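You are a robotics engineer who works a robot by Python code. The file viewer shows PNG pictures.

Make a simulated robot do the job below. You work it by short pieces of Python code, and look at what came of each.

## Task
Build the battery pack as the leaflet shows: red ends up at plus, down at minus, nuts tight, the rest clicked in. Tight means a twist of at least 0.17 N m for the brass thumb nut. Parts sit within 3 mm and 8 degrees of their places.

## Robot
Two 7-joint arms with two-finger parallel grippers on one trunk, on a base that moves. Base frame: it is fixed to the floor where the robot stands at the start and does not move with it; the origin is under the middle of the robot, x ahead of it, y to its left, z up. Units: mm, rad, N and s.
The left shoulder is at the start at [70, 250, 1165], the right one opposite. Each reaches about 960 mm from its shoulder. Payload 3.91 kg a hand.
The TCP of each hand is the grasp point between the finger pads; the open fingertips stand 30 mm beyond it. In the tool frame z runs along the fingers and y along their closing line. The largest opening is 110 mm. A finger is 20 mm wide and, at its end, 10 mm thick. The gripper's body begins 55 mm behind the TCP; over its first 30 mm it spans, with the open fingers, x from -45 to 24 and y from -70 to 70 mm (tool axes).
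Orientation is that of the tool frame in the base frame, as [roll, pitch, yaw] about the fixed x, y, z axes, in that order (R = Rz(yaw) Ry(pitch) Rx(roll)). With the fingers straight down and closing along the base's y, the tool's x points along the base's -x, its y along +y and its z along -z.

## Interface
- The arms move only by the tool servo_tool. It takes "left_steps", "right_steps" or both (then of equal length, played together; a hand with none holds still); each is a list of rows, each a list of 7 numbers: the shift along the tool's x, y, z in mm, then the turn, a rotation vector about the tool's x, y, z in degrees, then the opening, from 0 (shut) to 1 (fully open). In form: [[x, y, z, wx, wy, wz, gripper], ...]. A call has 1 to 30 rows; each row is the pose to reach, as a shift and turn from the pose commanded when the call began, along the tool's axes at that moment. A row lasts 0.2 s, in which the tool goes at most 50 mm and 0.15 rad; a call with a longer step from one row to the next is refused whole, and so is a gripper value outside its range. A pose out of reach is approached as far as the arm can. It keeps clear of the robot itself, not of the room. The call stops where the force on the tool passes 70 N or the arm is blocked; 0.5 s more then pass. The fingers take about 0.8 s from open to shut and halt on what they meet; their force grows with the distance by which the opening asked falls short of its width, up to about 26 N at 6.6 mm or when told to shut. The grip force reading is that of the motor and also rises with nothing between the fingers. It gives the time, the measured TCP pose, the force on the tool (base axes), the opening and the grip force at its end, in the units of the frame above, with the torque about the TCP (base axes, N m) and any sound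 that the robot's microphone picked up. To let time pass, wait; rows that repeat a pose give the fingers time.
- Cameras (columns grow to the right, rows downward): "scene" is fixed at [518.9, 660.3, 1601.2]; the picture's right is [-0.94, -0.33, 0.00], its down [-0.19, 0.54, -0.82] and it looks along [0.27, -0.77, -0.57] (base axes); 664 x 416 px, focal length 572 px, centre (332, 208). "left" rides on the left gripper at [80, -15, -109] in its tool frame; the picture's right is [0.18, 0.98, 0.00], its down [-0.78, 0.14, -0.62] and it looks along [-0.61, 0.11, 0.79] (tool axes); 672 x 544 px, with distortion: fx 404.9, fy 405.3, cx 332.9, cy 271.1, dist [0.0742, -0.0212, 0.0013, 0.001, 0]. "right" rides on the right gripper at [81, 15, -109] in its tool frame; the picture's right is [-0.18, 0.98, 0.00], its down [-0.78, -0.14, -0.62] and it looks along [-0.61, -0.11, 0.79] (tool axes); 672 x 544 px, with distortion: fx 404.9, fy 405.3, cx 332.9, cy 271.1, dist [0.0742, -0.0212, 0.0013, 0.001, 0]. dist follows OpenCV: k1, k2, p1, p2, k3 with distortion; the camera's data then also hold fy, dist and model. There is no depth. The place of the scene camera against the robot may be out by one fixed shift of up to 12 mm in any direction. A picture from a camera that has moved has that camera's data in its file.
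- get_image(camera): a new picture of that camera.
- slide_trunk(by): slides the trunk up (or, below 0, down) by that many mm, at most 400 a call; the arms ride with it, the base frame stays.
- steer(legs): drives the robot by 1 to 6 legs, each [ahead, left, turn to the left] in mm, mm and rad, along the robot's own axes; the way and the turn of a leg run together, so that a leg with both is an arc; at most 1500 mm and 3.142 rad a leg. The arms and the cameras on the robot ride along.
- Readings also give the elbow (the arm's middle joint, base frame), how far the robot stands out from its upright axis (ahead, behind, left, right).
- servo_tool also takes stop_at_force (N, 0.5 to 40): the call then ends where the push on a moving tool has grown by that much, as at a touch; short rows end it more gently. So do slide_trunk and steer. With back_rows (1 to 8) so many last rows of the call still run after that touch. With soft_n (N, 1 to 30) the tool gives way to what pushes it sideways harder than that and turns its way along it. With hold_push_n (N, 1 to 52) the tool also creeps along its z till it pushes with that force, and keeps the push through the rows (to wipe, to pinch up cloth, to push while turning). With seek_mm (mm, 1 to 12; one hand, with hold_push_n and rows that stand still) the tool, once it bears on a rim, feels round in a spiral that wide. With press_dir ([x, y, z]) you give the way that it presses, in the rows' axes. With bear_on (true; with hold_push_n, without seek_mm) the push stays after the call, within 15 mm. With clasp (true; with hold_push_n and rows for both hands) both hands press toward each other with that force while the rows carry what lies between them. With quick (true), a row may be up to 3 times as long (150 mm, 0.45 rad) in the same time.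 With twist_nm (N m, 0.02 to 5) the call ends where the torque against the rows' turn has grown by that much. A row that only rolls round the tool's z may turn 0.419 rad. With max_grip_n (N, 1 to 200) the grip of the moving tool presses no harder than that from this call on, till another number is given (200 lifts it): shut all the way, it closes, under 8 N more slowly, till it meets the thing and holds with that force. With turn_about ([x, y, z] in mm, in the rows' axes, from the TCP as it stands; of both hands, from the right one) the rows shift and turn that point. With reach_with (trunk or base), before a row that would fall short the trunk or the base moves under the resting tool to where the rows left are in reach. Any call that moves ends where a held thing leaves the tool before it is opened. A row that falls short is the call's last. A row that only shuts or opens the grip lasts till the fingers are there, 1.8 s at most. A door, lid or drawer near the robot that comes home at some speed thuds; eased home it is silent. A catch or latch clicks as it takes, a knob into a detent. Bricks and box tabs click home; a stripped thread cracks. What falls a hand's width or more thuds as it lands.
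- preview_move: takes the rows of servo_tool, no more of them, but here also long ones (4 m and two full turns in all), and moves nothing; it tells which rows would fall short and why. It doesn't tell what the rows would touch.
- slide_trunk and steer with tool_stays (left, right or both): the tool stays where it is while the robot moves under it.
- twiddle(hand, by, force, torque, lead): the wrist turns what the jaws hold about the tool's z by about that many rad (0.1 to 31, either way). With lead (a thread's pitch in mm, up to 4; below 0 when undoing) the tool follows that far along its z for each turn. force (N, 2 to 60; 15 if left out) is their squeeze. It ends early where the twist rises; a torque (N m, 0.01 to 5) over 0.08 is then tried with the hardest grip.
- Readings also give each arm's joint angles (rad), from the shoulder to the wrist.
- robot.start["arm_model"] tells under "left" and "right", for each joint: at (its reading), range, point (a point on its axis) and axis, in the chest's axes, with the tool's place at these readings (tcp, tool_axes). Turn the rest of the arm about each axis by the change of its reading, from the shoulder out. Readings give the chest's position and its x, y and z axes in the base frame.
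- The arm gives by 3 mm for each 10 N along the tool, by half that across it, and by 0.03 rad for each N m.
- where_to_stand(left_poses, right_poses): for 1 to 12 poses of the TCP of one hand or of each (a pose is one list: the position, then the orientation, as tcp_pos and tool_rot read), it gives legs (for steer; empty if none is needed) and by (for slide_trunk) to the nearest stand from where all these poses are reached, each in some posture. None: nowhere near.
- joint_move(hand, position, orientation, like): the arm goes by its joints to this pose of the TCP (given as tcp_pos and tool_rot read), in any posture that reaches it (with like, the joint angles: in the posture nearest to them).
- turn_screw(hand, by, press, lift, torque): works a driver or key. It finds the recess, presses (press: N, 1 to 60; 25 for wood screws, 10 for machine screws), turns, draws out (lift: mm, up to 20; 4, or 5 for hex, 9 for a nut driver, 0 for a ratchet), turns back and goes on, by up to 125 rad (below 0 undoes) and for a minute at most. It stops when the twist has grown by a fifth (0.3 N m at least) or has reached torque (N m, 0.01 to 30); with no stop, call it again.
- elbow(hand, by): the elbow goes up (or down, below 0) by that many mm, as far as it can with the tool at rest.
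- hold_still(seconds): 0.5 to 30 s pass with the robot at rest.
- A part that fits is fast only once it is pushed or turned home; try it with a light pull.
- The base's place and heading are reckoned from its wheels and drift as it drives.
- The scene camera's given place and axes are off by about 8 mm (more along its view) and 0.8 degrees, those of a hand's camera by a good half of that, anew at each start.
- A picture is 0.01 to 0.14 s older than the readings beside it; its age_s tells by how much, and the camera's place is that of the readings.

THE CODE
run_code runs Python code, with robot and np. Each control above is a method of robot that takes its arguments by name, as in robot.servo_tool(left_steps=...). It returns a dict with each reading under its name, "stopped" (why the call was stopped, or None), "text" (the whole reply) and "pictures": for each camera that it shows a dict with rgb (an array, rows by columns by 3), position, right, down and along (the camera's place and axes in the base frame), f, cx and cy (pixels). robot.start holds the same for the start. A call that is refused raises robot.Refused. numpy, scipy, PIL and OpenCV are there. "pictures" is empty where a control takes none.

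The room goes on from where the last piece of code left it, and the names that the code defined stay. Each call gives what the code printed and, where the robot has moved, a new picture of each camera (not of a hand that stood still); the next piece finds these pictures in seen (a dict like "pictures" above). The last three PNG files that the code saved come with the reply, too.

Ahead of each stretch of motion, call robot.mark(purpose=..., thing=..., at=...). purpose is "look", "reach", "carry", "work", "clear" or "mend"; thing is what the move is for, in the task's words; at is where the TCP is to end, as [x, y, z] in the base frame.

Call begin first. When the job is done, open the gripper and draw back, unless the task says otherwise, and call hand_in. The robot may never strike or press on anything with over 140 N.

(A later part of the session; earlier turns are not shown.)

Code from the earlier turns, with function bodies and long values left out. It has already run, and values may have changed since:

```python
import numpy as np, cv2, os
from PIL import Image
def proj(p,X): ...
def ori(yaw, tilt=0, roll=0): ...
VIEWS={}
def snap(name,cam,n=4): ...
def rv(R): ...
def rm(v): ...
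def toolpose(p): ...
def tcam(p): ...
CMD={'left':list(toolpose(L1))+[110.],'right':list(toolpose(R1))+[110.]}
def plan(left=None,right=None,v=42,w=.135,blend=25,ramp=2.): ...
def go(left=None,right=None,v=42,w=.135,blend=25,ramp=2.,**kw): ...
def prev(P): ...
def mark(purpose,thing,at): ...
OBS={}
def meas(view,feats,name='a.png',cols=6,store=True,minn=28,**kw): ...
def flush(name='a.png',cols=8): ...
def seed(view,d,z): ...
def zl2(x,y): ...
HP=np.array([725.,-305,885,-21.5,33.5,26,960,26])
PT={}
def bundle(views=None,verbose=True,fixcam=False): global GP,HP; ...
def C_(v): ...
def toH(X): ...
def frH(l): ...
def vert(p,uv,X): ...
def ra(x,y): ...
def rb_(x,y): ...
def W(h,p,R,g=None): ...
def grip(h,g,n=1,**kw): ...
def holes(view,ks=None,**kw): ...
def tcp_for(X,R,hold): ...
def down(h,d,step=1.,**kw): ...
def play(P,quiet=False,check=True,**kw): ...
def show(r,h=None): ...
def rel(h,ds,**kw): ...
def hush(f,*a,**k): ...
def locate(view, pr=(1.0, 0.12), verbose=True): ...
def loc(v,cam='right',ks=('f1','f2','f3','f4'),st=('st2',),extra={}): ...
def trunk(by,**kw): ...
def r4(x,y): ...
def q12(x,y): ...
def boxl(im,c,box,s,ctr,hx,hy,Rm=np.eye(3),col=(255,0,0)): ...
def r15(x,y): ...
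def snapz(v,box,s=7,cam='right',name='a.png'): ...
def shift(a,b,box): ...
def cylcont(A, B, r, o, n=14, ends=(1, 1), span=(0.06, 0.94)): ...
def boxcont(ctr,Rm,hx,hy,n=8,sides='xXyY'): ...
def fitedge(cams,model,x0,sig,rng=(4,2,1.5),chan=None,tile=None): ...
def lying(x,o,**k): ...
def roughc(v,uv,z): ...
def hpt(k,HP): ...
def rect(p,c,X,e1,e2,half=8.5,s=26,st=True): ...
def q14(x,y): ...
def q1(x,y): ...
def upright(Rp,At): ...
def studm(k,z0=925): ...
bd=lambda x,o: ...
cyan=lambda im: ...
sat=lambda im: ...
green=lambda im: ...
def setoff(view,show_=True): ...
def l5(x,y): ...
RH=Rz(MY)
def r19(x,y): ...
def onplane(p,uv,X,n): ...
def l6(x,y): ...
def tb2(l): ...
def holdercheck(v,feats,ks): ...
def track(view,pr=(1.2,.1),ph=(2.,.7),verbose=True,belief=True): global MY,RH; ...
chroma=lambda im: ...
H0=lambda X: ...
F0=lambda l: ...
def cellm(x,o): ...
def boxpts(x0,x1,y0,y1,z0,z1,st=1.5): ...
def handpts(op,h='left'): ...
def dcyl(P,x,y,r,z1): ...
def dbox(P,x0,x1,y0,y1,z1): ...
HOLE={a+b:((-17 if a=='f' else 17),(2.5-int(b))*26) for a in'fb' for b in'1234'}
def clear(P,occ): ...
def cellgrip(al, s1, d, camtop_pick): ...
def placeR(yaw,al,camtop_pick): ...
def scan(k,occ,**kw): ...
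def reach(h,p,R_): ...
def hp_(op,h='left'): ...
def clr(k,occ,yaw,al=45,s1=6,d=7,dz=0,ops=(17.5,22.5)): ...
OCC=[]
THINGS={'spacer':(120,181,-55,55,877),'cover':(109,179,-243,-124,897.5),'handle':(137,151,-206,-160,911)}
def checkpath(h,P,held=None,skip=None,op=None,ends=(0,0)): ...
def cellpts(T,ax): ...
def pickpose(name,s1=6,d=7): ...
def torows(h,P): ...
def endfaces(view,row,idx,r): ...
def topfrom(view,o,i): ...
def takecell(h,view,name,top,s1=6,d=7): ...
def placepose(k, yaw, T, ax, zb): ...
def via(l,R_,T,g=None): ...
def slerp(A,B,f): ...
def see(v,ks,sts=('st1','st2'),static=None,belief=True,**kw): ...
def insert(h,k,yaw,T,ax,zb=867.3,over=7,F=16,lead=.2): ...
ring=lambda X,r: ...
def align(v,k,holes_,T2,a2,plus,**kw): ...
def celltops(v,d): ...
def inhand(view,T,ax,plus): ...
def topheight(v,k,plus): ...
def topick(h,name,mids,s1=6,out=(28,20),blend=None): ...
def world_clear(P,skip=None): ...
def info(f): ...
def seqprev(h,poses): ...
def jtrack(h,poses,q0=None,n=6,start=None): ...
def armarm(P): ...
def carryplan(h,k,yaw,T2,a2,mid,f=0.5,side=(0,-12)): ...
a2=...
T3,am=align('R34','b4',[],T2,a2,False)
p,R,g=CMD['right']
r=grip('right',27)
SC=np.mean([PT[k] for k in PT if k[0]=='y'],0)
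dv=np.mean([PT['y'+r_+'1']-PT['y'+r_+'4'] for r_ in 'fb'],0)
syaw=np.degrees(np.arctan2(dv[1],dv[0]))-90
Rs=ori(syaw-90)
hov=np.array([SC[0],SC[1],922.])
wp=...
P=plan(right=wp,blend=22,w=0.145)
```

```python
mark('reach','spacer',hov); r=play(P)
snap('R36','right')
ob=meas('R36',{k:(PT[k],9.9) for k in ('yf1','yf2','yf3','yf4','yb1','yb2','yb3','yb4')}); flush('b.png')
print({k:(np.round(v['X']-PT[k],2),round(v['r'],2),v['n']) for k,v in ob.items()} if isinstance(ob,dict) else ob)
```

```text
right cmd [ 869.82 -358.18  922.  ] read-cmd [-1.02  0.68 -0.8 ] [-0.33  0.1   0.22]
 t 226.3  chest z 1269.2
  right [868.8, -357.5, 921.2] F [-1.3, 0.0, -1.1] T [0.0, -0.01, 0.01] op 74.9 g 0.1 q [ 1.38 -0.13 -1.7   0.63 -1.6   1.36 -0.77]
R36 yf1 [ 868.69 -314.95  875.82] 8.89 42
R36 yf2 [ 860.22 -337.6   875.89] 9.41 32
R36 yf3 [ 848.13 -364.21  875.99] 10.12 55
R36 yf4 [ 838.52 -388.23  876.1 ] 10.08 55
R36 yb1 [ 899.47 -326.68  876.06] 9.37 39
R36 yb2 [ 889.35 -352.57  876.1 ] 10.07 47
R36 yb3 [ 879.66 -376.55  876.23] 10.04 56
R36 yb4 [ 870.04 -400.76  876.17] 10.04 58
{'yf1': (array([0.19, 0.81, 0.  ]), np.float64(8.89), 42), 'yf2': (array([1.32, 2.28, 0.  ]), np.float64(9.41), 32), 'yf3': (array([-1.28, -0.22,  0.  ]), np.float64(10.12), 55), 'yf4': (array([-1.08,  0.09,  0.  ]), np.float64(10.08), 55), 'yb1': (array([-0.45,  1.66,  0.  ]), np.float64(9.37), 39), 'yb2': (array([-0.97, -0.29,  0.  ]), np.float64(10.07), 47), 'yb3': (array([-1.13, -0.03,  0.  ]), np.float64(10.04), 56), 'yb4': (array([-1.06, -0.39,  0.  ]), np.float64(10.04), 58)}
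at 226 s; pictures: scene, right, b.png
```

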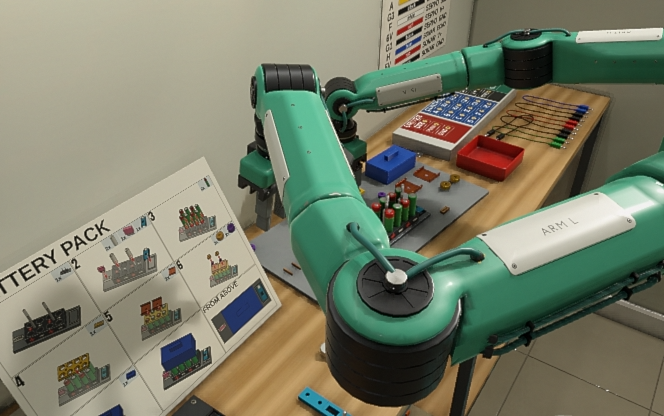

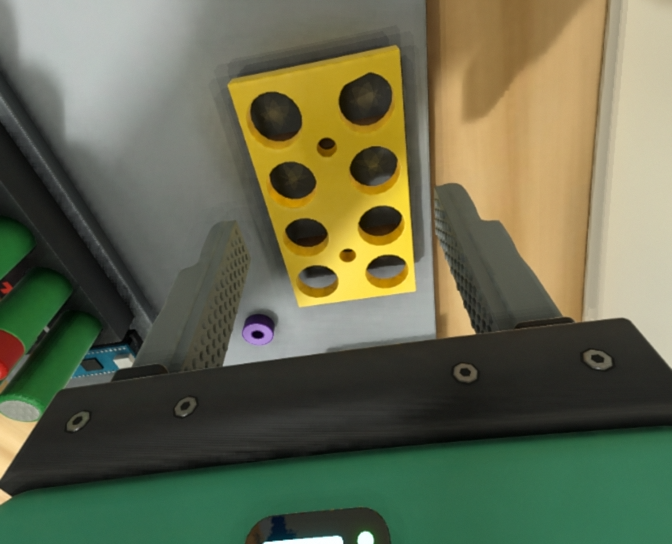

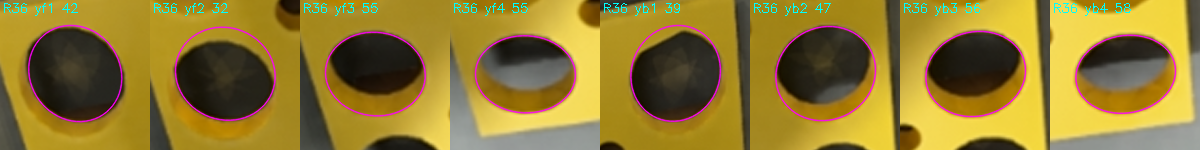

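```python
from scipy.optimize import least_squares
from scipy.ndimage import map_coordinates, gaussian_filter1d
def cring(c,r,a0=0,a1=360,n=36):
    a=np.radians(np.linspace(a0,a1,n,endpoint=(a1-a0)<360)); P_=np.c_[c[0]+r*np.cos(a),c[1]+r*np.sin(a),np.full(n,c[2])]; Tn=np.c_[-np.sin(a),np.cos(a),np.zeros(n)]; return P_,Tn
def cline(a,b,n=20,e=0.06):
    a=np.array(a,float);b=np.array(b,float); f=np.linspace(e,1-e,n)[:,None]; return a+(b-a)*f,np.tile((b-a)/np.linalg.norm(b-a),(n,1))
def cat(L): return np.vstack([l[0] for l in L]),np.vstack([l[1] for l in L])
def edges(cam,P_,Tn,rng,thr=4,mask=None):
    uv=proj(cam,P_); t=proj(cam,P_+0.1*Tn)-uv; t/=np.linalg.norm(t,axis=1)[:,None]; n=np.c_[-t[:,1],t[:,0]]
    s=np.arange(-rng-1.5,rng+1.501,0.2); img=cam['rgb'].astype(float); prof=0
    for o_ in(-0.8,0,0.8):
        XY=uv[:,None,:]+s[None,:,None]*n[:,None,:]+o_*t[:,None,:]
        prof=prof+np.stack([map_coordinates(img[:,:,c],[XY[...,1],XY[...,0]],order=1,mode='nearest') for c in range(3)],-1)/3
    g=np.linalg.norm(gaussian_filter1d(prof,3,axis=1,order=1),axis=2)*5
    m=np.abs(s)<=rng+1e-6; gi=np.where(m[None],g,0); i=gi.argmax(1); k=np.arange(len(i))
    y0,y1,y2=g[k,i-1],g[k,i],g[k,np.minimum(i+1,len(s)-1)]
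    ok=(y1>=y0)&(y1>=y2)&(y1>thr)&(uv[:,0]>3)&(uv[:,0]<668)&(uv[:,1]>3)&(uv[:,1]<540)
    if mask is not None: ok&=mask(uv)
    d=s[i]+0.2*0.5*(y0-y2)/np.minimum(y0-2*y1+y2,-1e-9)
    return uv+d[:,None]*n,n,ok
def mfit(cam,model,x0,sig,rngs=(4,2.5,1.5,1.2),mask=None,thr=4,draw=None,box=None,sc=3):
    x0=np.array(x0,float); sig=np.array(sig,float); x=x0.copy()
    for rng in rngs:
        P_,Tn=model(x); E,n,ok=edges(cam,P_,Tn,rng,thr,mask)
        f=lambda x_: np.r_[((proj(cam,model(x_)[0])-E)*n).sum(1)[ok]/0.5,(x_-x0)/sig]
        s=least_squares(f,x,loss='soft_l1',f_scale=0.8); x=s.x
    res=f(x)[:ok.sum()]*0.5; print('fit n %d/%d med %.2f px'%(ok.sum(),len(ok),np.median(np.abs(res))))
    if draw:
        uv=proj(cam,model(x)[0]); 
        b=box or (max(0,int(uv[:,0].min())-12),max(0,int(uv[:,1].min())-12),min(672,int(uv[:,0].max())+12),min(544,int(uv[:,1].max())+12))
        im=cv2.resize(np.ascontiguousarray(cam['rgb'][b[1]:b[3],b[0]:b[2]]),None,fx=sc,fy=sc,interpolation=cv2.INTER_CUBIC)
        for u,o_ in zip(uv,ok): cv2.circle(im,(int(((u[0]-b[0]+0.5)*sc-0.5)*4),int(((u[1]-b[1]+0.5)*sc-0.5)*4)),4,(255,0,255) if o_ else (0,255,255),-1,cv2.LINE_AA,2)
        Image.fromarray(im).save(draw)
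    return x
from PIL import Image
def posed(x,L):
    P_,Tn=cat(L); R=Rz_(x[3])@rm(np.radians([x[4],x[5],0])); return P_@R.T+x[:3],Tn@R.T
def Rz_(d): return rm(np.radians([0,0,d]))
def spacer_model(x):
    w,l,rh,rs=x[6:10]
    L=[cline((-w,-l,0),(-w,l,0),30),cline((w,-l,0),(w,l,0),30),cline((-w,-l,0),(w,-l,0),16)]
    L+=[cring((a,b,0),rh,-20,200,20) for a in(-17,17) for b in(39,13,-13,-39)]+[cring((a,b,0),rh,220,320,8) for a in(-17,17) for b in(-13,-39)]+[cring((0,b,0),rs,0,360,20) for b in(26,-26)]
    return posed(x,L)
cam=C_('R36')
xs=mfit(cam,spacer_model,[SC[0]-1,SC[1],876.2,syaw,0,0,30.5,55,10,3.5],[3,3,3,2,0.3,0.3,2,2,1,1],draw='b.png')
print(xs)
```

```text
fit n 289/308 med 0.10 px
[ 868.67 -358.49  875.87  -21.75    0.02    0.01   29.91   53.79   10.19    3.79]
at 226 s; pictures: b.png
```

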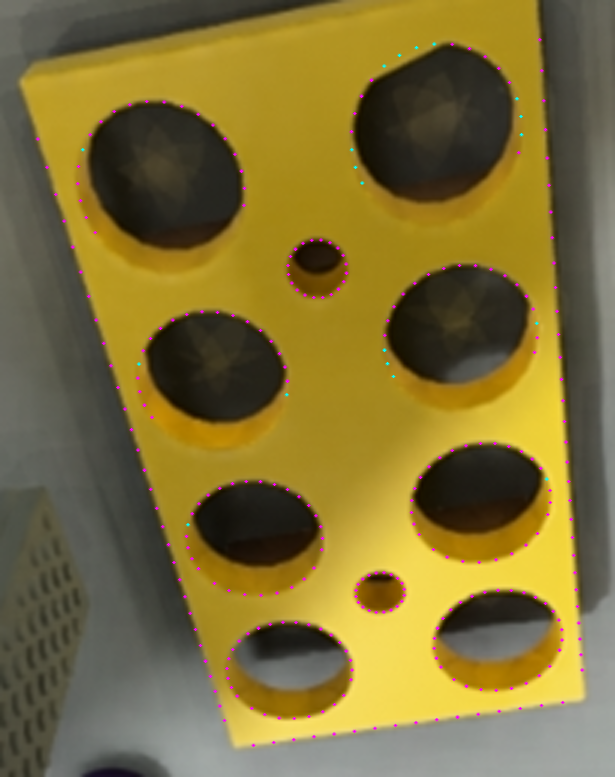

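```python
setoff('R36'); Rs=ori(xs[3]-90); tgt=np.array([xs[0],xs[1],xs[2]-9.5+31.3])
mark('reach','spacer',tgt)
r=go(right=[(tgt+[0,0,12],Rs,76),(tgt,Rs,76)],v=9,blend=2,ramp=1,stop_at_force=4)
if not r['stopped']:
    r=grip('right',0,max_grip_n=8)
    snap('R37','right')
    tc=tcam(VIEWS['R37']); 
    def spacer_tool(x):   # pose in a level frame fixed to the tool: X=tool y (x'), Y=tool x (y'), Z=-tool z
        P_,Tn=spacer_model(np.r_[x,30,53.9,10.2,3.8]); M_=np.array([[0,1,0],[1,0,0],[0,0,-1.]]); return P_@M_.T,Tn@M_.T
    xh=mfit(tc,spacer_tool,[0,0,-21.8,0,0,0],[2,2,2,2,1,1],draw='b.png'); print(xh)
```

```text
moved belief right [-1.39  0.97 -0.09] [-0.27  0.11  0.17]
right cmd [ 868.67 -358.49  897.67] read-cmd [-0.27  0.09 -0.07] [ 0.39 -0.12  0.22]
 t 227.9  chest z 1269.2
  right [868.4, -358.4, 897.6] F [-0.4, 0.4, 0.2] T [0.01, 0.03, 0.03] op 74.9 g 0.1 q [ 1.35 -0.14 -1.7   0.57 -1.6   1.32 -0.81]
right cmd [ 868.67 -358.49  897.67] read-cmd [-0.77  0.09 -0.07] [ 0.45 -0.27  0.33]
 t 229.3  chest z 1269.2
  right [867.9, -358.4, 897.6] F [0.13, 0.07, -0.14] T [0.02, -0.01, -0.04] op 59.8 g 6.0 q [ 1.35 -0.14 -1.7   0.58 -1.6   1.32 -0.8 ]
fit n 289/308 med 0.16 px
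[ -0.23  -0.49 -21.33  -0.31  -0.24  -0.35]
at 229 s; pictures: scene, right, b.png
```

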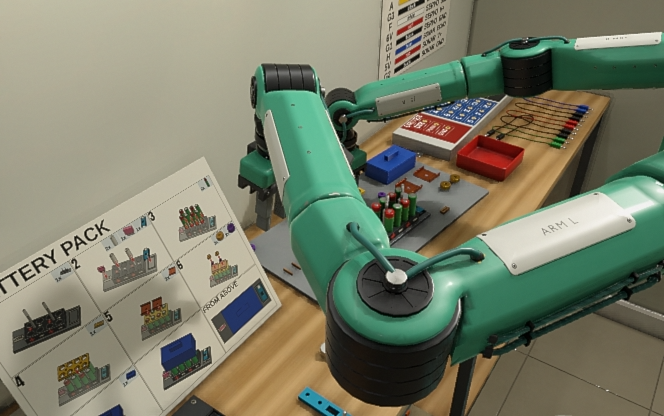

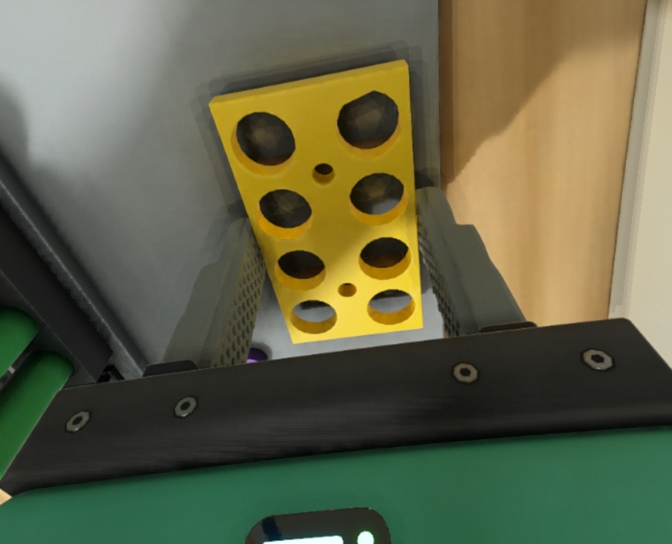

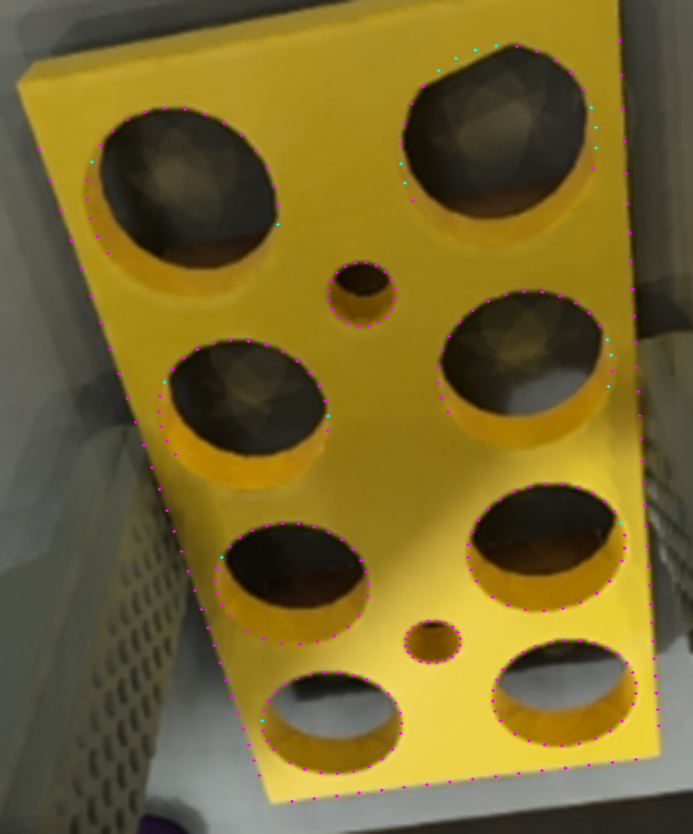

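```python
Mlev=np.array([[0,1,0],[1,0,0],[0,0,-1.]])
def held_pose(x): return Mlev@np.array(x[:3]), Mlev@Rz_(x[3])@rm(np.radians([x[4],x[5],0]))
Ts,As=held_pose(xh)
def sp_tcp(l,Ts,As):   # part origin at holder-frame point l, axes along the holder's
    R=RH@As.T; return frH(l)-R@Ts,R
def sp_vis(X,p,R,Ts,As,cpos,th=8.2,mg=0.4):
    Xl=((np.array(X)-p)@R-Ts)@As; cl=(cpos-Ts)@As; vis=np.ones(len(Xl),bool)
    def at(z): f=(z-cl[2])/(Xl[:,2]-cl[2]); return cl+(Xl-cl)*f[:,None]
    a,b=at(0),at(-th); thr=np.zeros(len(Xl),bool)
    for hx in(-17,17):
        for hy in(39,13,-13,-39): thr|=(np.hypot(a[:,0]-hx,a[:,1]-hy)<10.2-mg)&(np.hypot(b[:,0]-hx,b[:,1]-hy)<10.2-mg)
    out=((np.abs(a[:,0])>30+mg)&(np.abs(b[:,0])>30+mg))|((np.abs(a[:,1])>54+mg)&(np.abs(b[:,1])>54+mg))
    vis=thr|out
    for z in np.arange(-10,76,2.):
        q=at(z); vis&=~((np.abs(q[:,1])<11)&(np.abs(q[:,0])>29)&(np.abs(q[:,0])<(41 if z<16 else 49)))
    return vis
cpos=tc['position']; print(cpos)
res=[]
for dx in range(10,46,2):
    row=[]
    for dy in range(-16,17,2):
        p,R=sp_tcp((dx,dy,971),Ts,As)
        v=[sp_vis(np.array([frH(q) for q in cring((0,b,956.7),3,n=24)[0]]),p,R,Ts,As,cpos).mean() for b in(26,-26)]
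        row.append('%d%d'%(min(9,v[0]*10),min(9,v[1]*10)))
    print(dx,' '.join(row))
```

```text
[  82.23   12.85 -107.44]
10 20 30 40 52 53 44 34 23 02 00 00 00 00 00 10 20 40
12 30 50 62 74 75 66 56 35 14 02 00 00 00 10 30 50 61
14 50 72 93 95 97 99 79 47 25 03 00 00 00 20 50 60 92
16 70 93 95 97 99 99 89 59 35 03 01 00 10 40 50 92 94
18 80 93 95 99 99 99 99 59 36 03 01 00 20 40 70 92 94
20 91 93 96 99 99 99 99 59 35 04 01 00 20 40 70 92 95
22 90 93 95 99 99 99 79 57 25 03 00 00 20 50 70 92 95
24 70 93 95 97 99 79 58 45 24 02 00 00 20 40 50 92 94
26 50 62 74 75 67 57 45 24 02 00 00 00 00 30 50 60 73
28 30 40 52 53 44 34 24 02 01 00 00 00 00 20 30 40 52
30 10 20 21 22 22 12 01 00 00 00 00 00 00 00 10 20 20
32 00 00 00 00 00 00 00 00 00 00 00 00 00 00 00 00 00
34 30 30 30 30 30 30 30 30 31 32 33 33 33 33 33 33 23
36 50 50 50 50 50 50 50 50 51 52 52 54 55 55 55 55 35
38 80 80 80 80 80 80 80 81 81 82 83 85 85 87 88 88 58
40 90 90 90 90 90 90 90 90 90 91 93 93 95 95 96 97 69
42 90 90 90 90 90 90 90 90 90 90 90 91 93 93 94 95 76
44 90 90 90 90 90 90 90 90 90 90 90 90 90 90 92 93 84
at 229 s; pictures: none, as the robot has not moved
```

```python
THINGS.pop('spacer',None)
p0,R0_,_=CMD['right']; ph,Rh=sp_tcp((18,-7,971.5),Ts,As)
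wp=[(p0+[0,0,30],R0_,0),(frH((105,-3,1005)),Rh,0),(ph+RH@np.array([22,0,8]),Rh,0),(ph,Rh,0)]
P=plan(right=wp,blend=22)
held=np.array([Ts+As@np.array([a,b,c]) for a in(-30,0,30) for b in np.linspace(-54,54,28) for c in(0,-8.5)])
checkpath('right',P,held=held,op=60); prev(P)
mark('carry','spacer',ph); r=play(P,max_grip_n=18)
snap('R38','right'); tc=tcam(VIEWS['R38'])
xh=mfit(tc,spacer_tool,xh,[2,2,2,2,1,1],rngs=(2,1.5,1.2),draw='b.png'); print(xh)
```

```text
7 rows; close: {('held', 'holder'): (9.1, 7)} leaflet to arm axis 329 q [ 1.5   0.15 -1.69  1.38 -1.61  1.42 -0.3 ] 0.0
every row is in reach
right cmd [ 745.12 -312.93  992.83] read-cmd [ 0.48  0.13 -0.03] [ 0.15  0.1  -0.11]
 t 231.1  chest z 1269.2
  right [745.6, -312.8, 992.8] F [-0.1, -0.5, -0.4] T [-0.02, -0.01, -0.01] op 59.7 g 17.7 q [ 1.5   0.14 -1.69  1.39 -1.61  1.42 -0.29]
fit n 297/308 med 0.16 px
[ -0.21  -0.44 -21.42  -0.26  -0.31  -0.32]
at 231 s; pictures: scene, right, b.png
```

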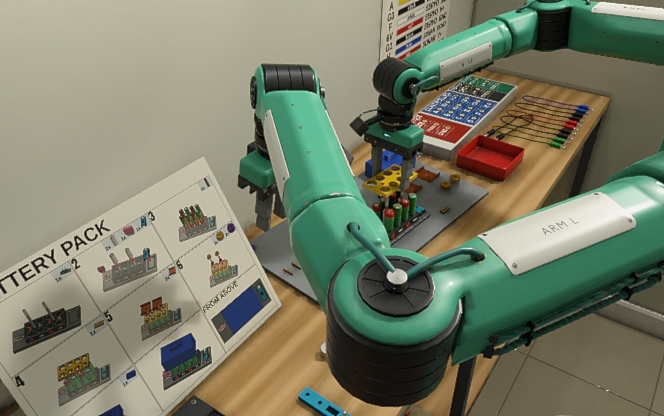

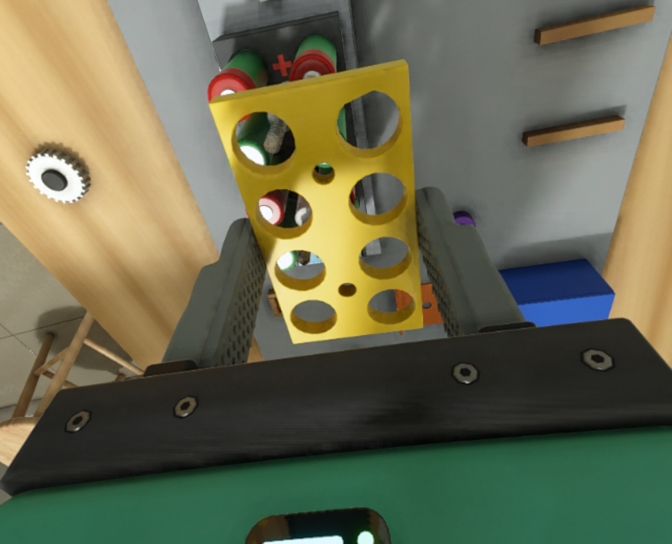

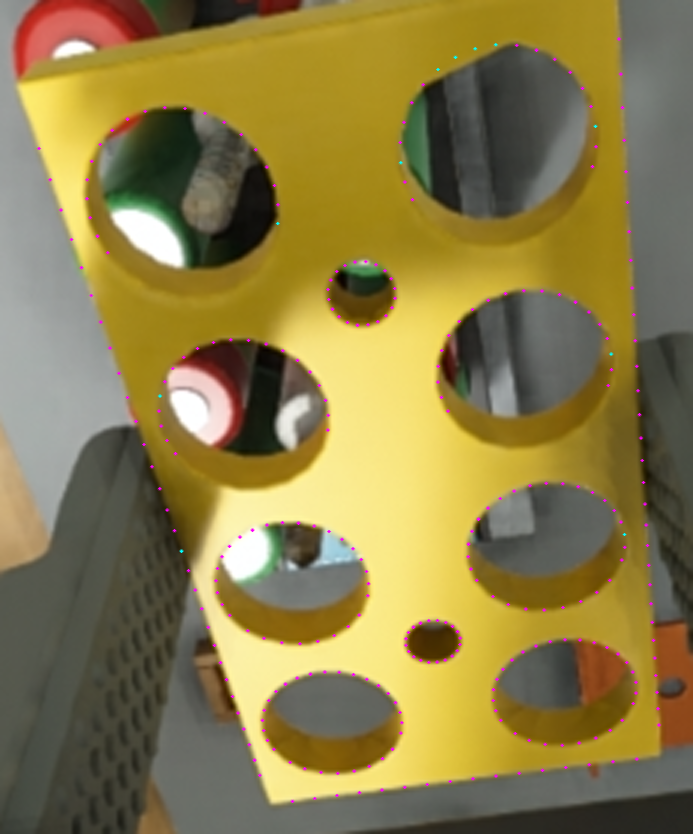

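```python
Ts,As=held_pose(xh); cam=C_('R38'); v=VIEWS['R38']; pv,Rv=toolpose(v) if False else (None,None)
setoff('R38'); pv,Rv,_=CMD['right']
COFF={'f1':(0.53,-1.05),'b1':(0,-0.1),'f2':(0,-0.19),'b2':(0,-0.14),'f3':(-0.25,0.23),'b3':(0,-0.7),'f4':(-0.15,-0.38),'b4':(0,0)}
Lh=[cring((0,b,956.67-900),2.95,n=40) for b in(26,-26)]
for k,(a,b) in COFF.items():
    plus=k[1] in '13'
    Lh.append(cring((HOLE[k][0]+a,HOLE[k][1]+b,32.3),4.0 if plus else 6.93,n=40))
Ph,Th=cat(Lh); x0=np.array([HP[0],HP[1],900,HP[3],0,0])
vis=sp_vis(posed(x0,[(Ph,Th)])[0],pv,Rv,Ts,As,tc['position'],mg=0.9); print(vis.reshape(-1,40).sum(1))
hm=lambda x: posed(x,[(Ph[vis],Th[vis])])
xo=mfit(cam,hm,x0,[2,2,2,1,0.2,0.2],rngs=(5,3,1.5,1.2),draw='b.png',sc=5); print(xo,xo-x0)
```

```text
moved belief right [-0.64 -0.41  0.28] [ 0.15  0.19 -0.13]
[40 40  7 13 12  0 20  0 12  0]
fit n 119/144 med 0.31 px
[ 728.51 -300.51  898.52  -22.02   -0.55    0.93] [-2.02 -0.53 -1.48 -0.17 -0.55  0.93]
at 231 s; pictures: b.png
```

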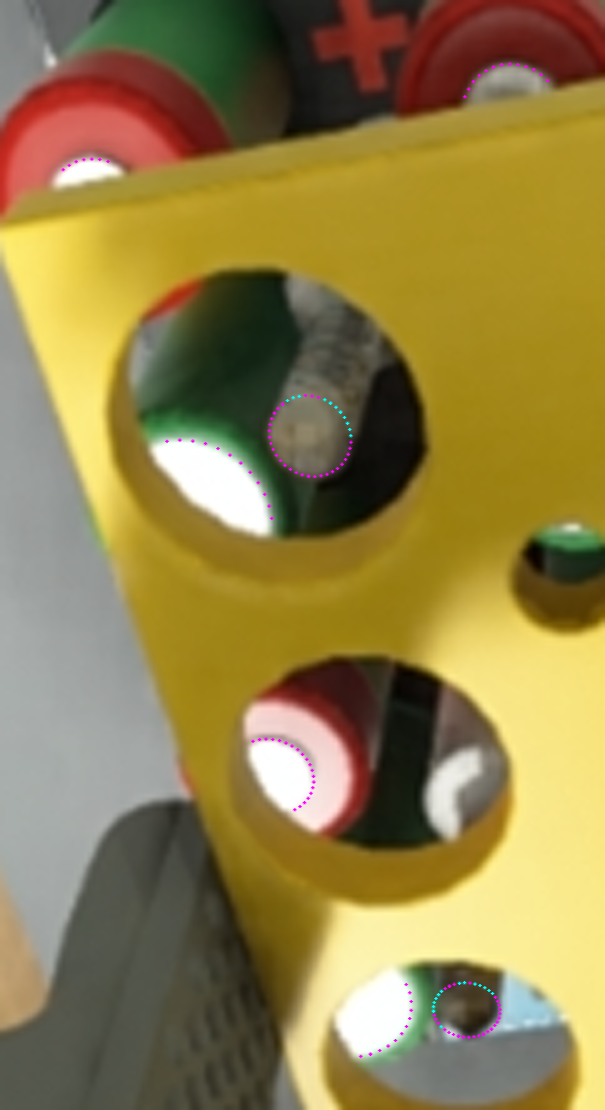

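```python
def insp(X): return ((np.array(X)-pv)@Rv-Ts)@As
def studs(x): 
    R=Rz_(x[3])@rm(np.radians([x[4],x[5],0])); return np.array([insp(x[:3]+R@np.array([0,b,56.67])) for b in(26,-26)])
print(studs(xo))
def hm2(x,tilt=False):
    L=[cring((0,b,56.67),x[6],n=40) for b in(26,-26)]
    for k,(a,b) in COFF.items(): L.append(cring((HOLE[k][0]+a,HOLE[k][1]+b,32.3),x[7] if k[1] in '13' else x[8],n=40))
    P_,T_=cat(L); return posed(np.r_[x[:4],x[4:6]*tilt],[(P_[vis],T_[vis])])
for tilt in(0,1):
    x1=mfit(cam,lambda x:hm2(x,tilt),np.r_[xo[:4],0,0,2.95,4,6.93],[2,2,2,1,0.2,0.2,0.1,0.15,0.15],rngs=(3,2,1.5,1.2),draw='b%d.png'%tilt,sc=5); x1[4:6]*=tilt; print(x1); print(studs(x1))
```

```text
[[-18.14  32.81 -16.84]
 [-18.23 -19.19 -16.35]]
fit n 120/144 med 0.24 px
[ 729.65 -300.03  899.49  -21.64    0.      0.      2.62    3.66    6.95]
[[-18.34  33.15 -15.61]
 [-18.09 -18.85 -15.62]]
fit n 125/144 med 0.21 px
[ 729.25 -300.01  899.24  -21.68   -0.02    0.44    2.69    3.72    7.03]
[[-18.27  33.03 -15.87]
 [-18.05 -18.97 -15.86]]
at 231 s; pictures: b0.png, b1.png
```

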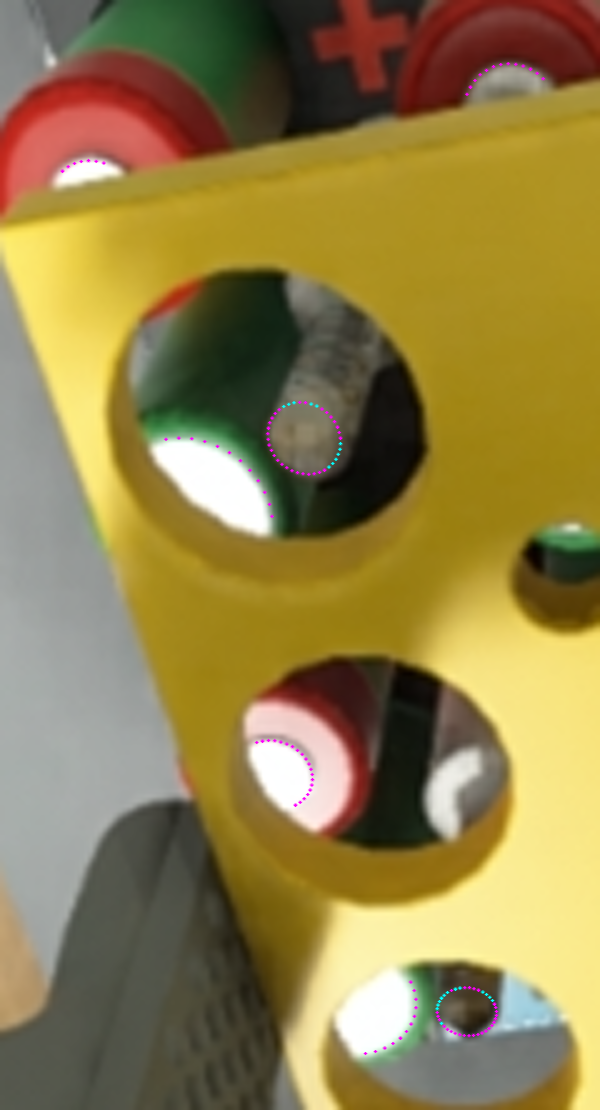

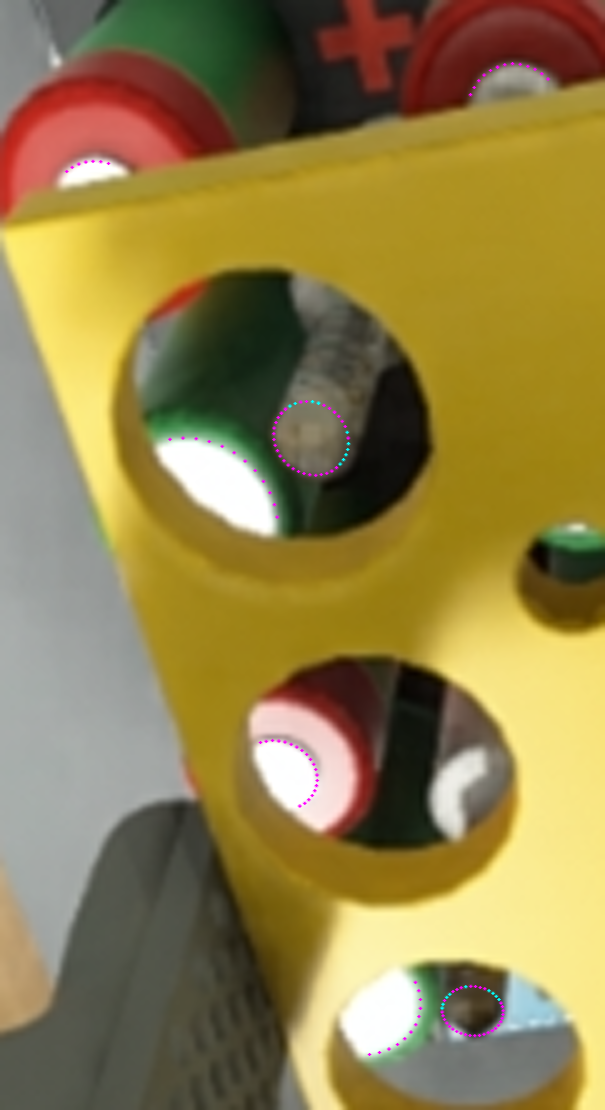

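```python
p,R=sp_tcp((18.15,-7.0,956.67+15.9),Ts,As); print(p-CMD['right'][0],np.degrees(rv(R@CMD['right'][1].T)))
CMD['right'][0]=p; CMD['right'][1]=R
L=[(13,-5,971.7),(5,-2,970.5),(1,-0.4,969.3),(0,0,968.3)]+[(0,0,z) for z in (967,965.7,964.4,963,961.5,959,955,950.5,946,943,941.3,939.8,938.3,936.5,934,931.5,929.3,928,927,926,925)]
P={'right':[(sp_tcp(l,Ts,As)[0],R,0) for l in L]}
mark('carry','spacer',P['right'][-1][0]); r=play(P,stop_at_force=4,check=False)
p,R,_=CMD['right']; print(r['stopped'],toH(p+R@Ts))
snap('R39','right'); tc=tcam(VIEWS['R39'])
xh2=mfit(tc,spacer_tool,xh,[2,2,2,2,3,3],rngs=(3,2,1.5,1.2),draw='b.png'); print(xh2)
```

```text
[0.73 0.29 0.88] [-0.09 -0.24  0.08]
right cmd [ 730.96 -299.8   947.3 ] read-cmd [-0.46 -0.2   0.  ] [ 0.04  0.17 -0.06]
 t 237.1 STOP chest z 1269.2
  right [730.5, -300.0, 947.3] F [0.0, 0.1, 0.2] T [0.0, -0.03, -0.02] op 59.7 g 17.2 q [ 1.44  0.13 -1.73  1.4  -1.66  1.37 -0.25]
  > stopped in row 25 (right hand): the force on the tool changed by as much as was asked
stopped in row 25 (right hand): the force on the tool changed by as much as was asked; the commanded pose now lies on the row's line, as far along as the tool got [  0.     0.   925.88]
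fit n 267/308 med 0.20 px
[ -0.18  -0.29 -21.19  -0.21  -0.27  -0.71]
at 237 s; pictures: scene, right, b.png
```

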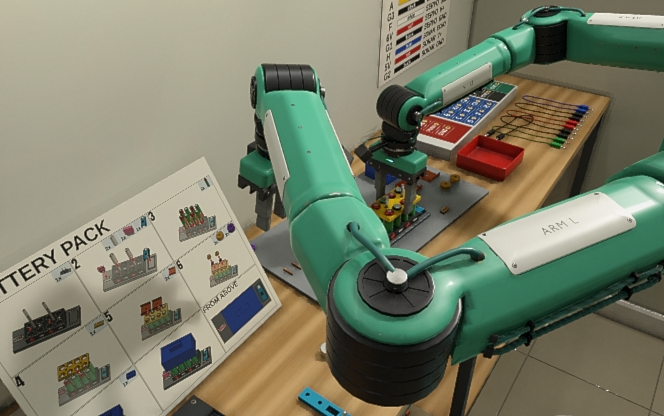

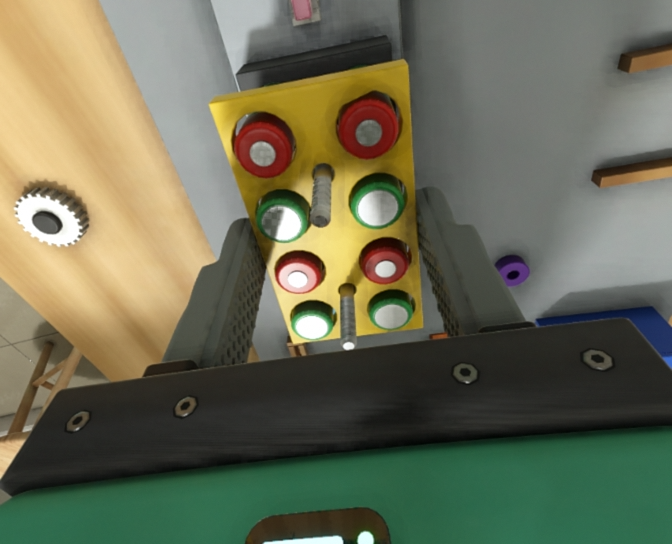

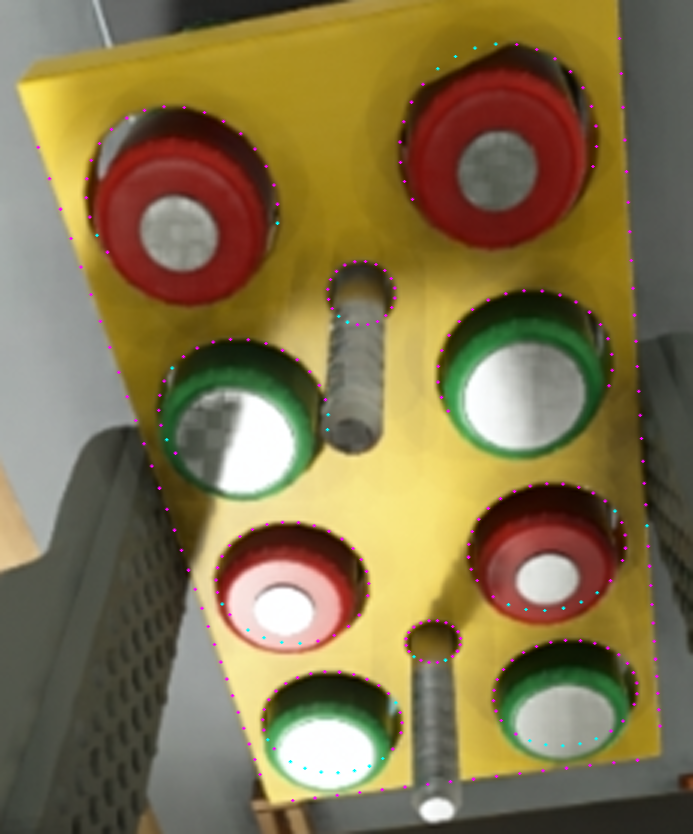

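```python
mark('work','spacer',CMD['right'][0]-[0,0,1])
r=down('right',10,1.5,stop_at_force=16,max_grip_n=200)
p,R,_=CMD['right']; print(r['stopped'],toH(p+R@Ts)); print(r['text'][-700:])
snap('R40','right'); tc=tcam(VIEWS['R40'])
xh3=mfit(tc,spacer_tool,xh2,[2,2,2,2,3,3],rngs=(3,2,1.5,1.2)); print(xh3)
```

```text
right cmd [ 730.96 -299.8   947.2 ] read-cmd [-0.16 -0.2   0.  ] [ 0.02  0.3  -0.06]
 t 238.9 STOP chest z 1269.0
  right [730.8, -300.0, 947.2] F [-0.3, -0.7, 1.0] T [-0.07, 0.0, 0.05] op 59.2 g 25.1 q [ 1.44  0.13 -1.73  1.4  -1.66  1.37 -0.25]
  > stopped in row 7 (right hand): the force on the tool changed by as much as was asked
stopped in row 7 (right hand): the force on the tool changed by as much as was asked; the commanded pose now lies on the row's line, as far along as the tool got [  0.     0.   925.78]
rce: [-0.3, -0.7, 1.0]
right_ft_torque: [-0.07, 0.0, 0.05]
right_opening: 59.2
right_grasp_force: 25.1
right_joint angles: [1.44, 0.126, -1.731, 1.398, -1.665, 1.372, -0.248]
right_elbow: [499.8, -584.5, 1212.9]
right joints allow a turn about the tool's z of: [3.316, -2.618]
trunk travel left (down, up): [-705.0, 235.0]
robot x, y, heading: [153.0, -163.9, -0.341]
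stands out: [645.0, 290.0, 696.0, 351.0]
chest position: [162.9, -162.2, 1269.0]
chest axes: [[0.9413, -0.3374, -0.004], [0.3374, 0.9414, -0.0016], [0.0043, 0.0002, 1.0]]
stopped in row 7 (right hand): the force on the tool changed by as much as was asked; the commanded pose now lies on the row's line, as far along as the tool got
fit n 268/308 med 0.18 px
[ -0.19  -0.26 -21.14  -0.21  -0.27  -0.6 ]
at 239 s; pictures: scene
```

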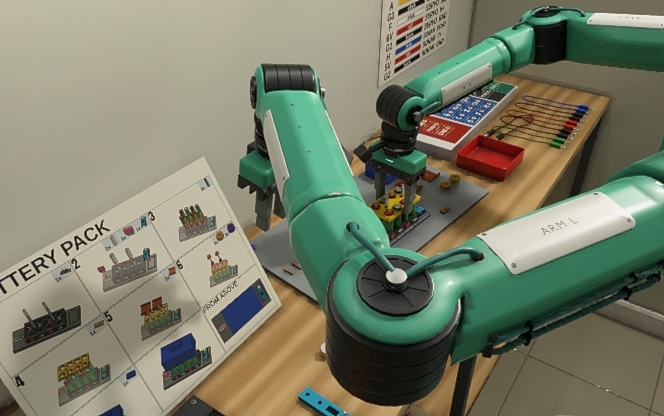

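```python
r=down('right',18,3,stop_at_force=30)
p,R,_=CMD['right']; print(r['stopped'],toH(p+R@Ts)); print([l for l in r['text'].split('\n') if 'hear' in l or 'sound' in l])
snap('R41','right'); tc=tcam(VIEWS['R41'])
xh3=mfit(tc,spacer_tool,xh3,[2,2,2,2,3,3],rngs=(3,2,1.5,1.2)); print(xh3)
```

```text
right cmd [ 730.96 -299.8   947.1 ] read-cmd [-0.06 -0.1   0.  ] [-0.23 -0.03  0.06]
 t 240.7 STOP chest z 1269.3
  right [730.9, -299.9, 947.1] F [0.4, -3.1, 2.6] T [0.02, -0.04, 0.0] op 59.2 g 25.4 q [ 1.44  0.13 -1.73  1.4  -1.67  1.37 -0.24]
  > stopped in row 6 (right hand): the force on the tool changed by as much as was asked
stopped in row 6 (right hand): the force on the tool changed by as much as was asked; the commanded pose now lies on the row's line, as far along as the tool got [  0.     0.   925.68]
[]
fit n 266/308 med 0.20 px
[ -0.19  -0.27 -21.04  -0.19  -0.29  -0.59]
at 241 s; pictures: scene
```

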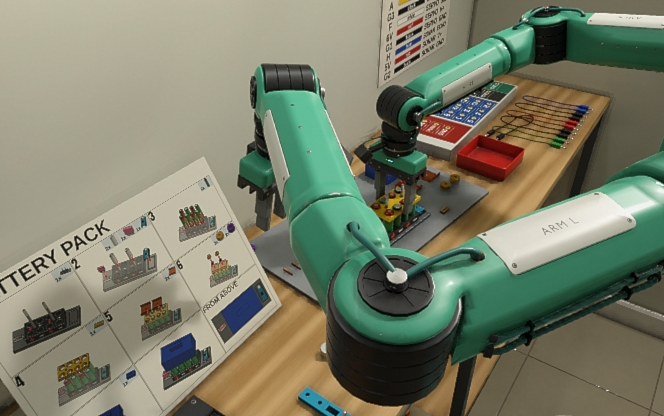

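```python
for v in VIEWS:
    if VIEWS[v].get('cam') in('left','right'):
        c=C_(v); u=proj(c,np.array([PT['p1'],PT['p2']])); d=(PT['p1']-c['position'])@c['along']
        if d>0 and (u[:,0]>20).any() and ((u[:,0]>20)&(u[:,0]<650)&(u[:,1]>20)&(u[:,1]<320)).any(): print(v,np.round(u).tolist(),round(d))
Image.fromarray(cv2.resize(VIEWS['R27']['rgb'][:380],None,fx=2,fy=2,interpolation=cv2.INTER_CUBIC)).save('a.png')
```

```text
L1 [[252.0, 225.0], [176.0, 211.0]] 413
R2 [[413.0, 288.0], [318.0, 301.0]] 315
R3 [[393.0, 300.0], [293.0, 313.0]] 298
R7 [[120.0, 255.0], [26.0, 270.0]] 311
R14 [[128.0, 237.0], [37.0, 251.0]] 324
R15 [[623.0, 225.0], [587.0, 347.0]] 169
R19 [[304.0, 224.0], [146.0, 234.0]] 210
R20 [[297.0, 234.0], [133.0, 245.0]] 205
R20b [[297.0, 234.0], [133.0, 245.0]] 205
R21 [[303.0, 323.0], [143.0, 285.0]] 182
R22 [[299.0, 332.0], [131.0, 293.0]] 173
R23 [[122.0, 38.0], [19.0, 67.0]] 241
R24 [[149.0, 175.0], [47.0, 194.0]] 248
R25 [[149.0, 174.0], [47.0, 194.0]] 248
R26 [[429.0, 262.0], [349.0, 239.0]] 357
L7 [[190.0, 235.0], [32.0, 214.0]] 215
L8 [[184.0, 246.0], [24.0, 224.0]] 212
L9 [[183.0, 248.0], [21.0, 226.0]] 212
L10 [[179.0, 241.0], [19.0, 221.0]] 214
L11 [[190.0, 223.0], [34.0, 200.0]] 217
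R27 [[429.0, 263.0], [349.0, 239.0]] 358
L12 [[180.0, 234.0], [20.0, 211.0]] 212
L13 [[1005.0, 250.0], [492.0, 275.0]] 116
L14 [[906.0, 278.0], [146.0, 270.0]] 110
L15 [[483.0, 72.0], [583.0, 45.0]] 273
L16 [[507.0, 46.0], [618.0, 17.0]] 246
L17 [[505.0, 52.0], [615.0, 22.0]] 247
L18 [[507.0, 49.0], [619.0, 19.0]] 246
L19 [[506.0, 50.0], [617.0, 20.0]] 247
L22 [[113.0, 111.0], [30.0, 5.0]] 240
L23 [[88.0, 90.0], [-4.0, -26.0]] 216
L24 [[-390.0, 97.0], [183.0, 241.0]] 155
L25 [[-356.0, 122.0], [507.0, 311.0]] 148
L26 [[24.0, 128.0], [-70.0, 25.0]] 238
L31 [[501.0, 82.0], [591.0, 36.0]] 280
L32 [[521.0, 60.0], [617.0, 12.0]] 260
L33 [[520.0, 58.0], [616.0, 11.0]] 260
L34 [[503.0, 275.0], [-476.0, 260.0]] 125
L35 [[237.0, 273.0], [-1090.0, 214.0]] 119
L38 [[84.0, 274.0], [-1166.0, 236.0]] 129
L40 [[97.0, 24.0], [36.0, -82.0]] 254
R38 [[429.0, 304.0], [432.0, 364.0]] 323
at 241 s; pictures: a.png
```

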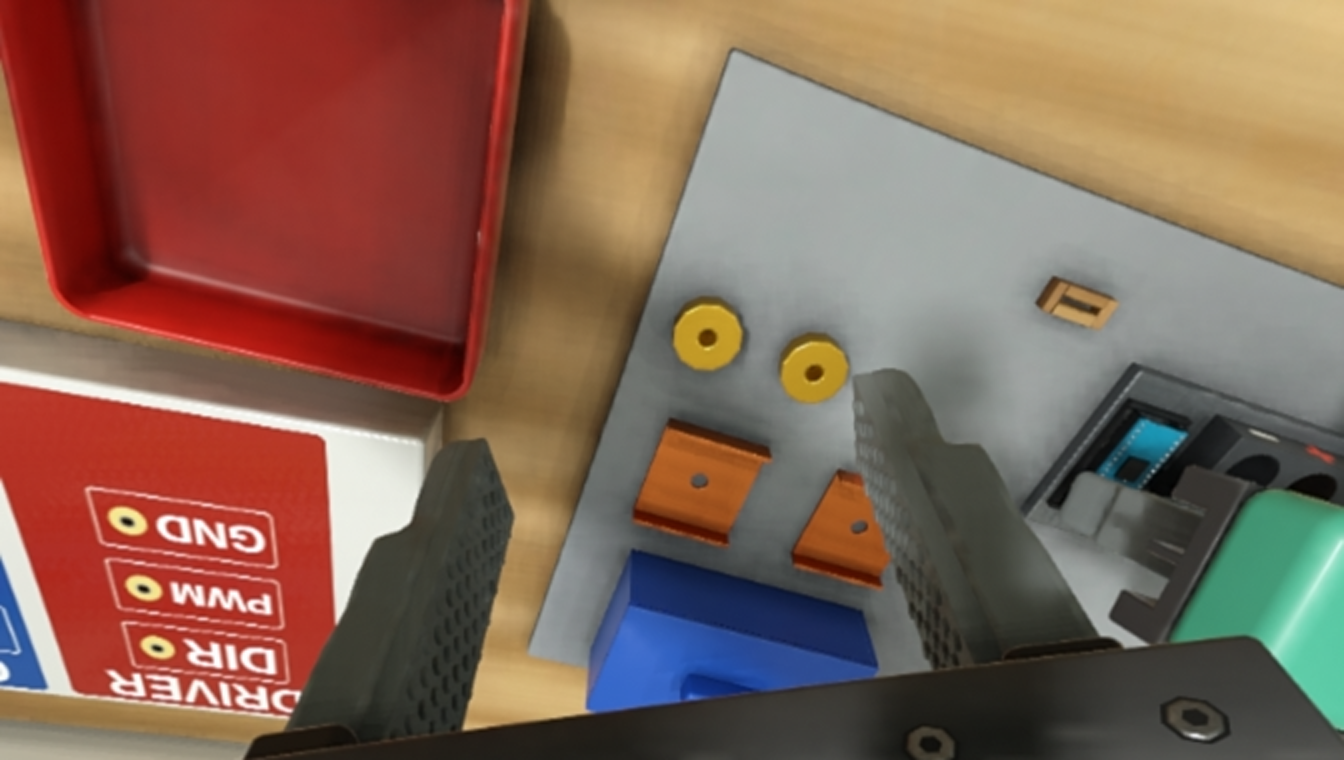

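```python
def big(v,box,s,name): 
    Image.fromarray(cv2.resize(np.ascontiguousarray(VIEWS[v]['rgb'][box[1]:box[3],box[0]:box[2]]),None,fx=s,fy=s,interpolation=cv2.INTER_CUBIC)).save(name)
big('R19',(60,130,400,340),4,'a.png'); big('L7',(0,110,340,340),4,'b.png'); big('R24',(0,90,300,330),4,'c.png')
```

```text
at 241 s; pictures: a.png, b.png, c.png
```

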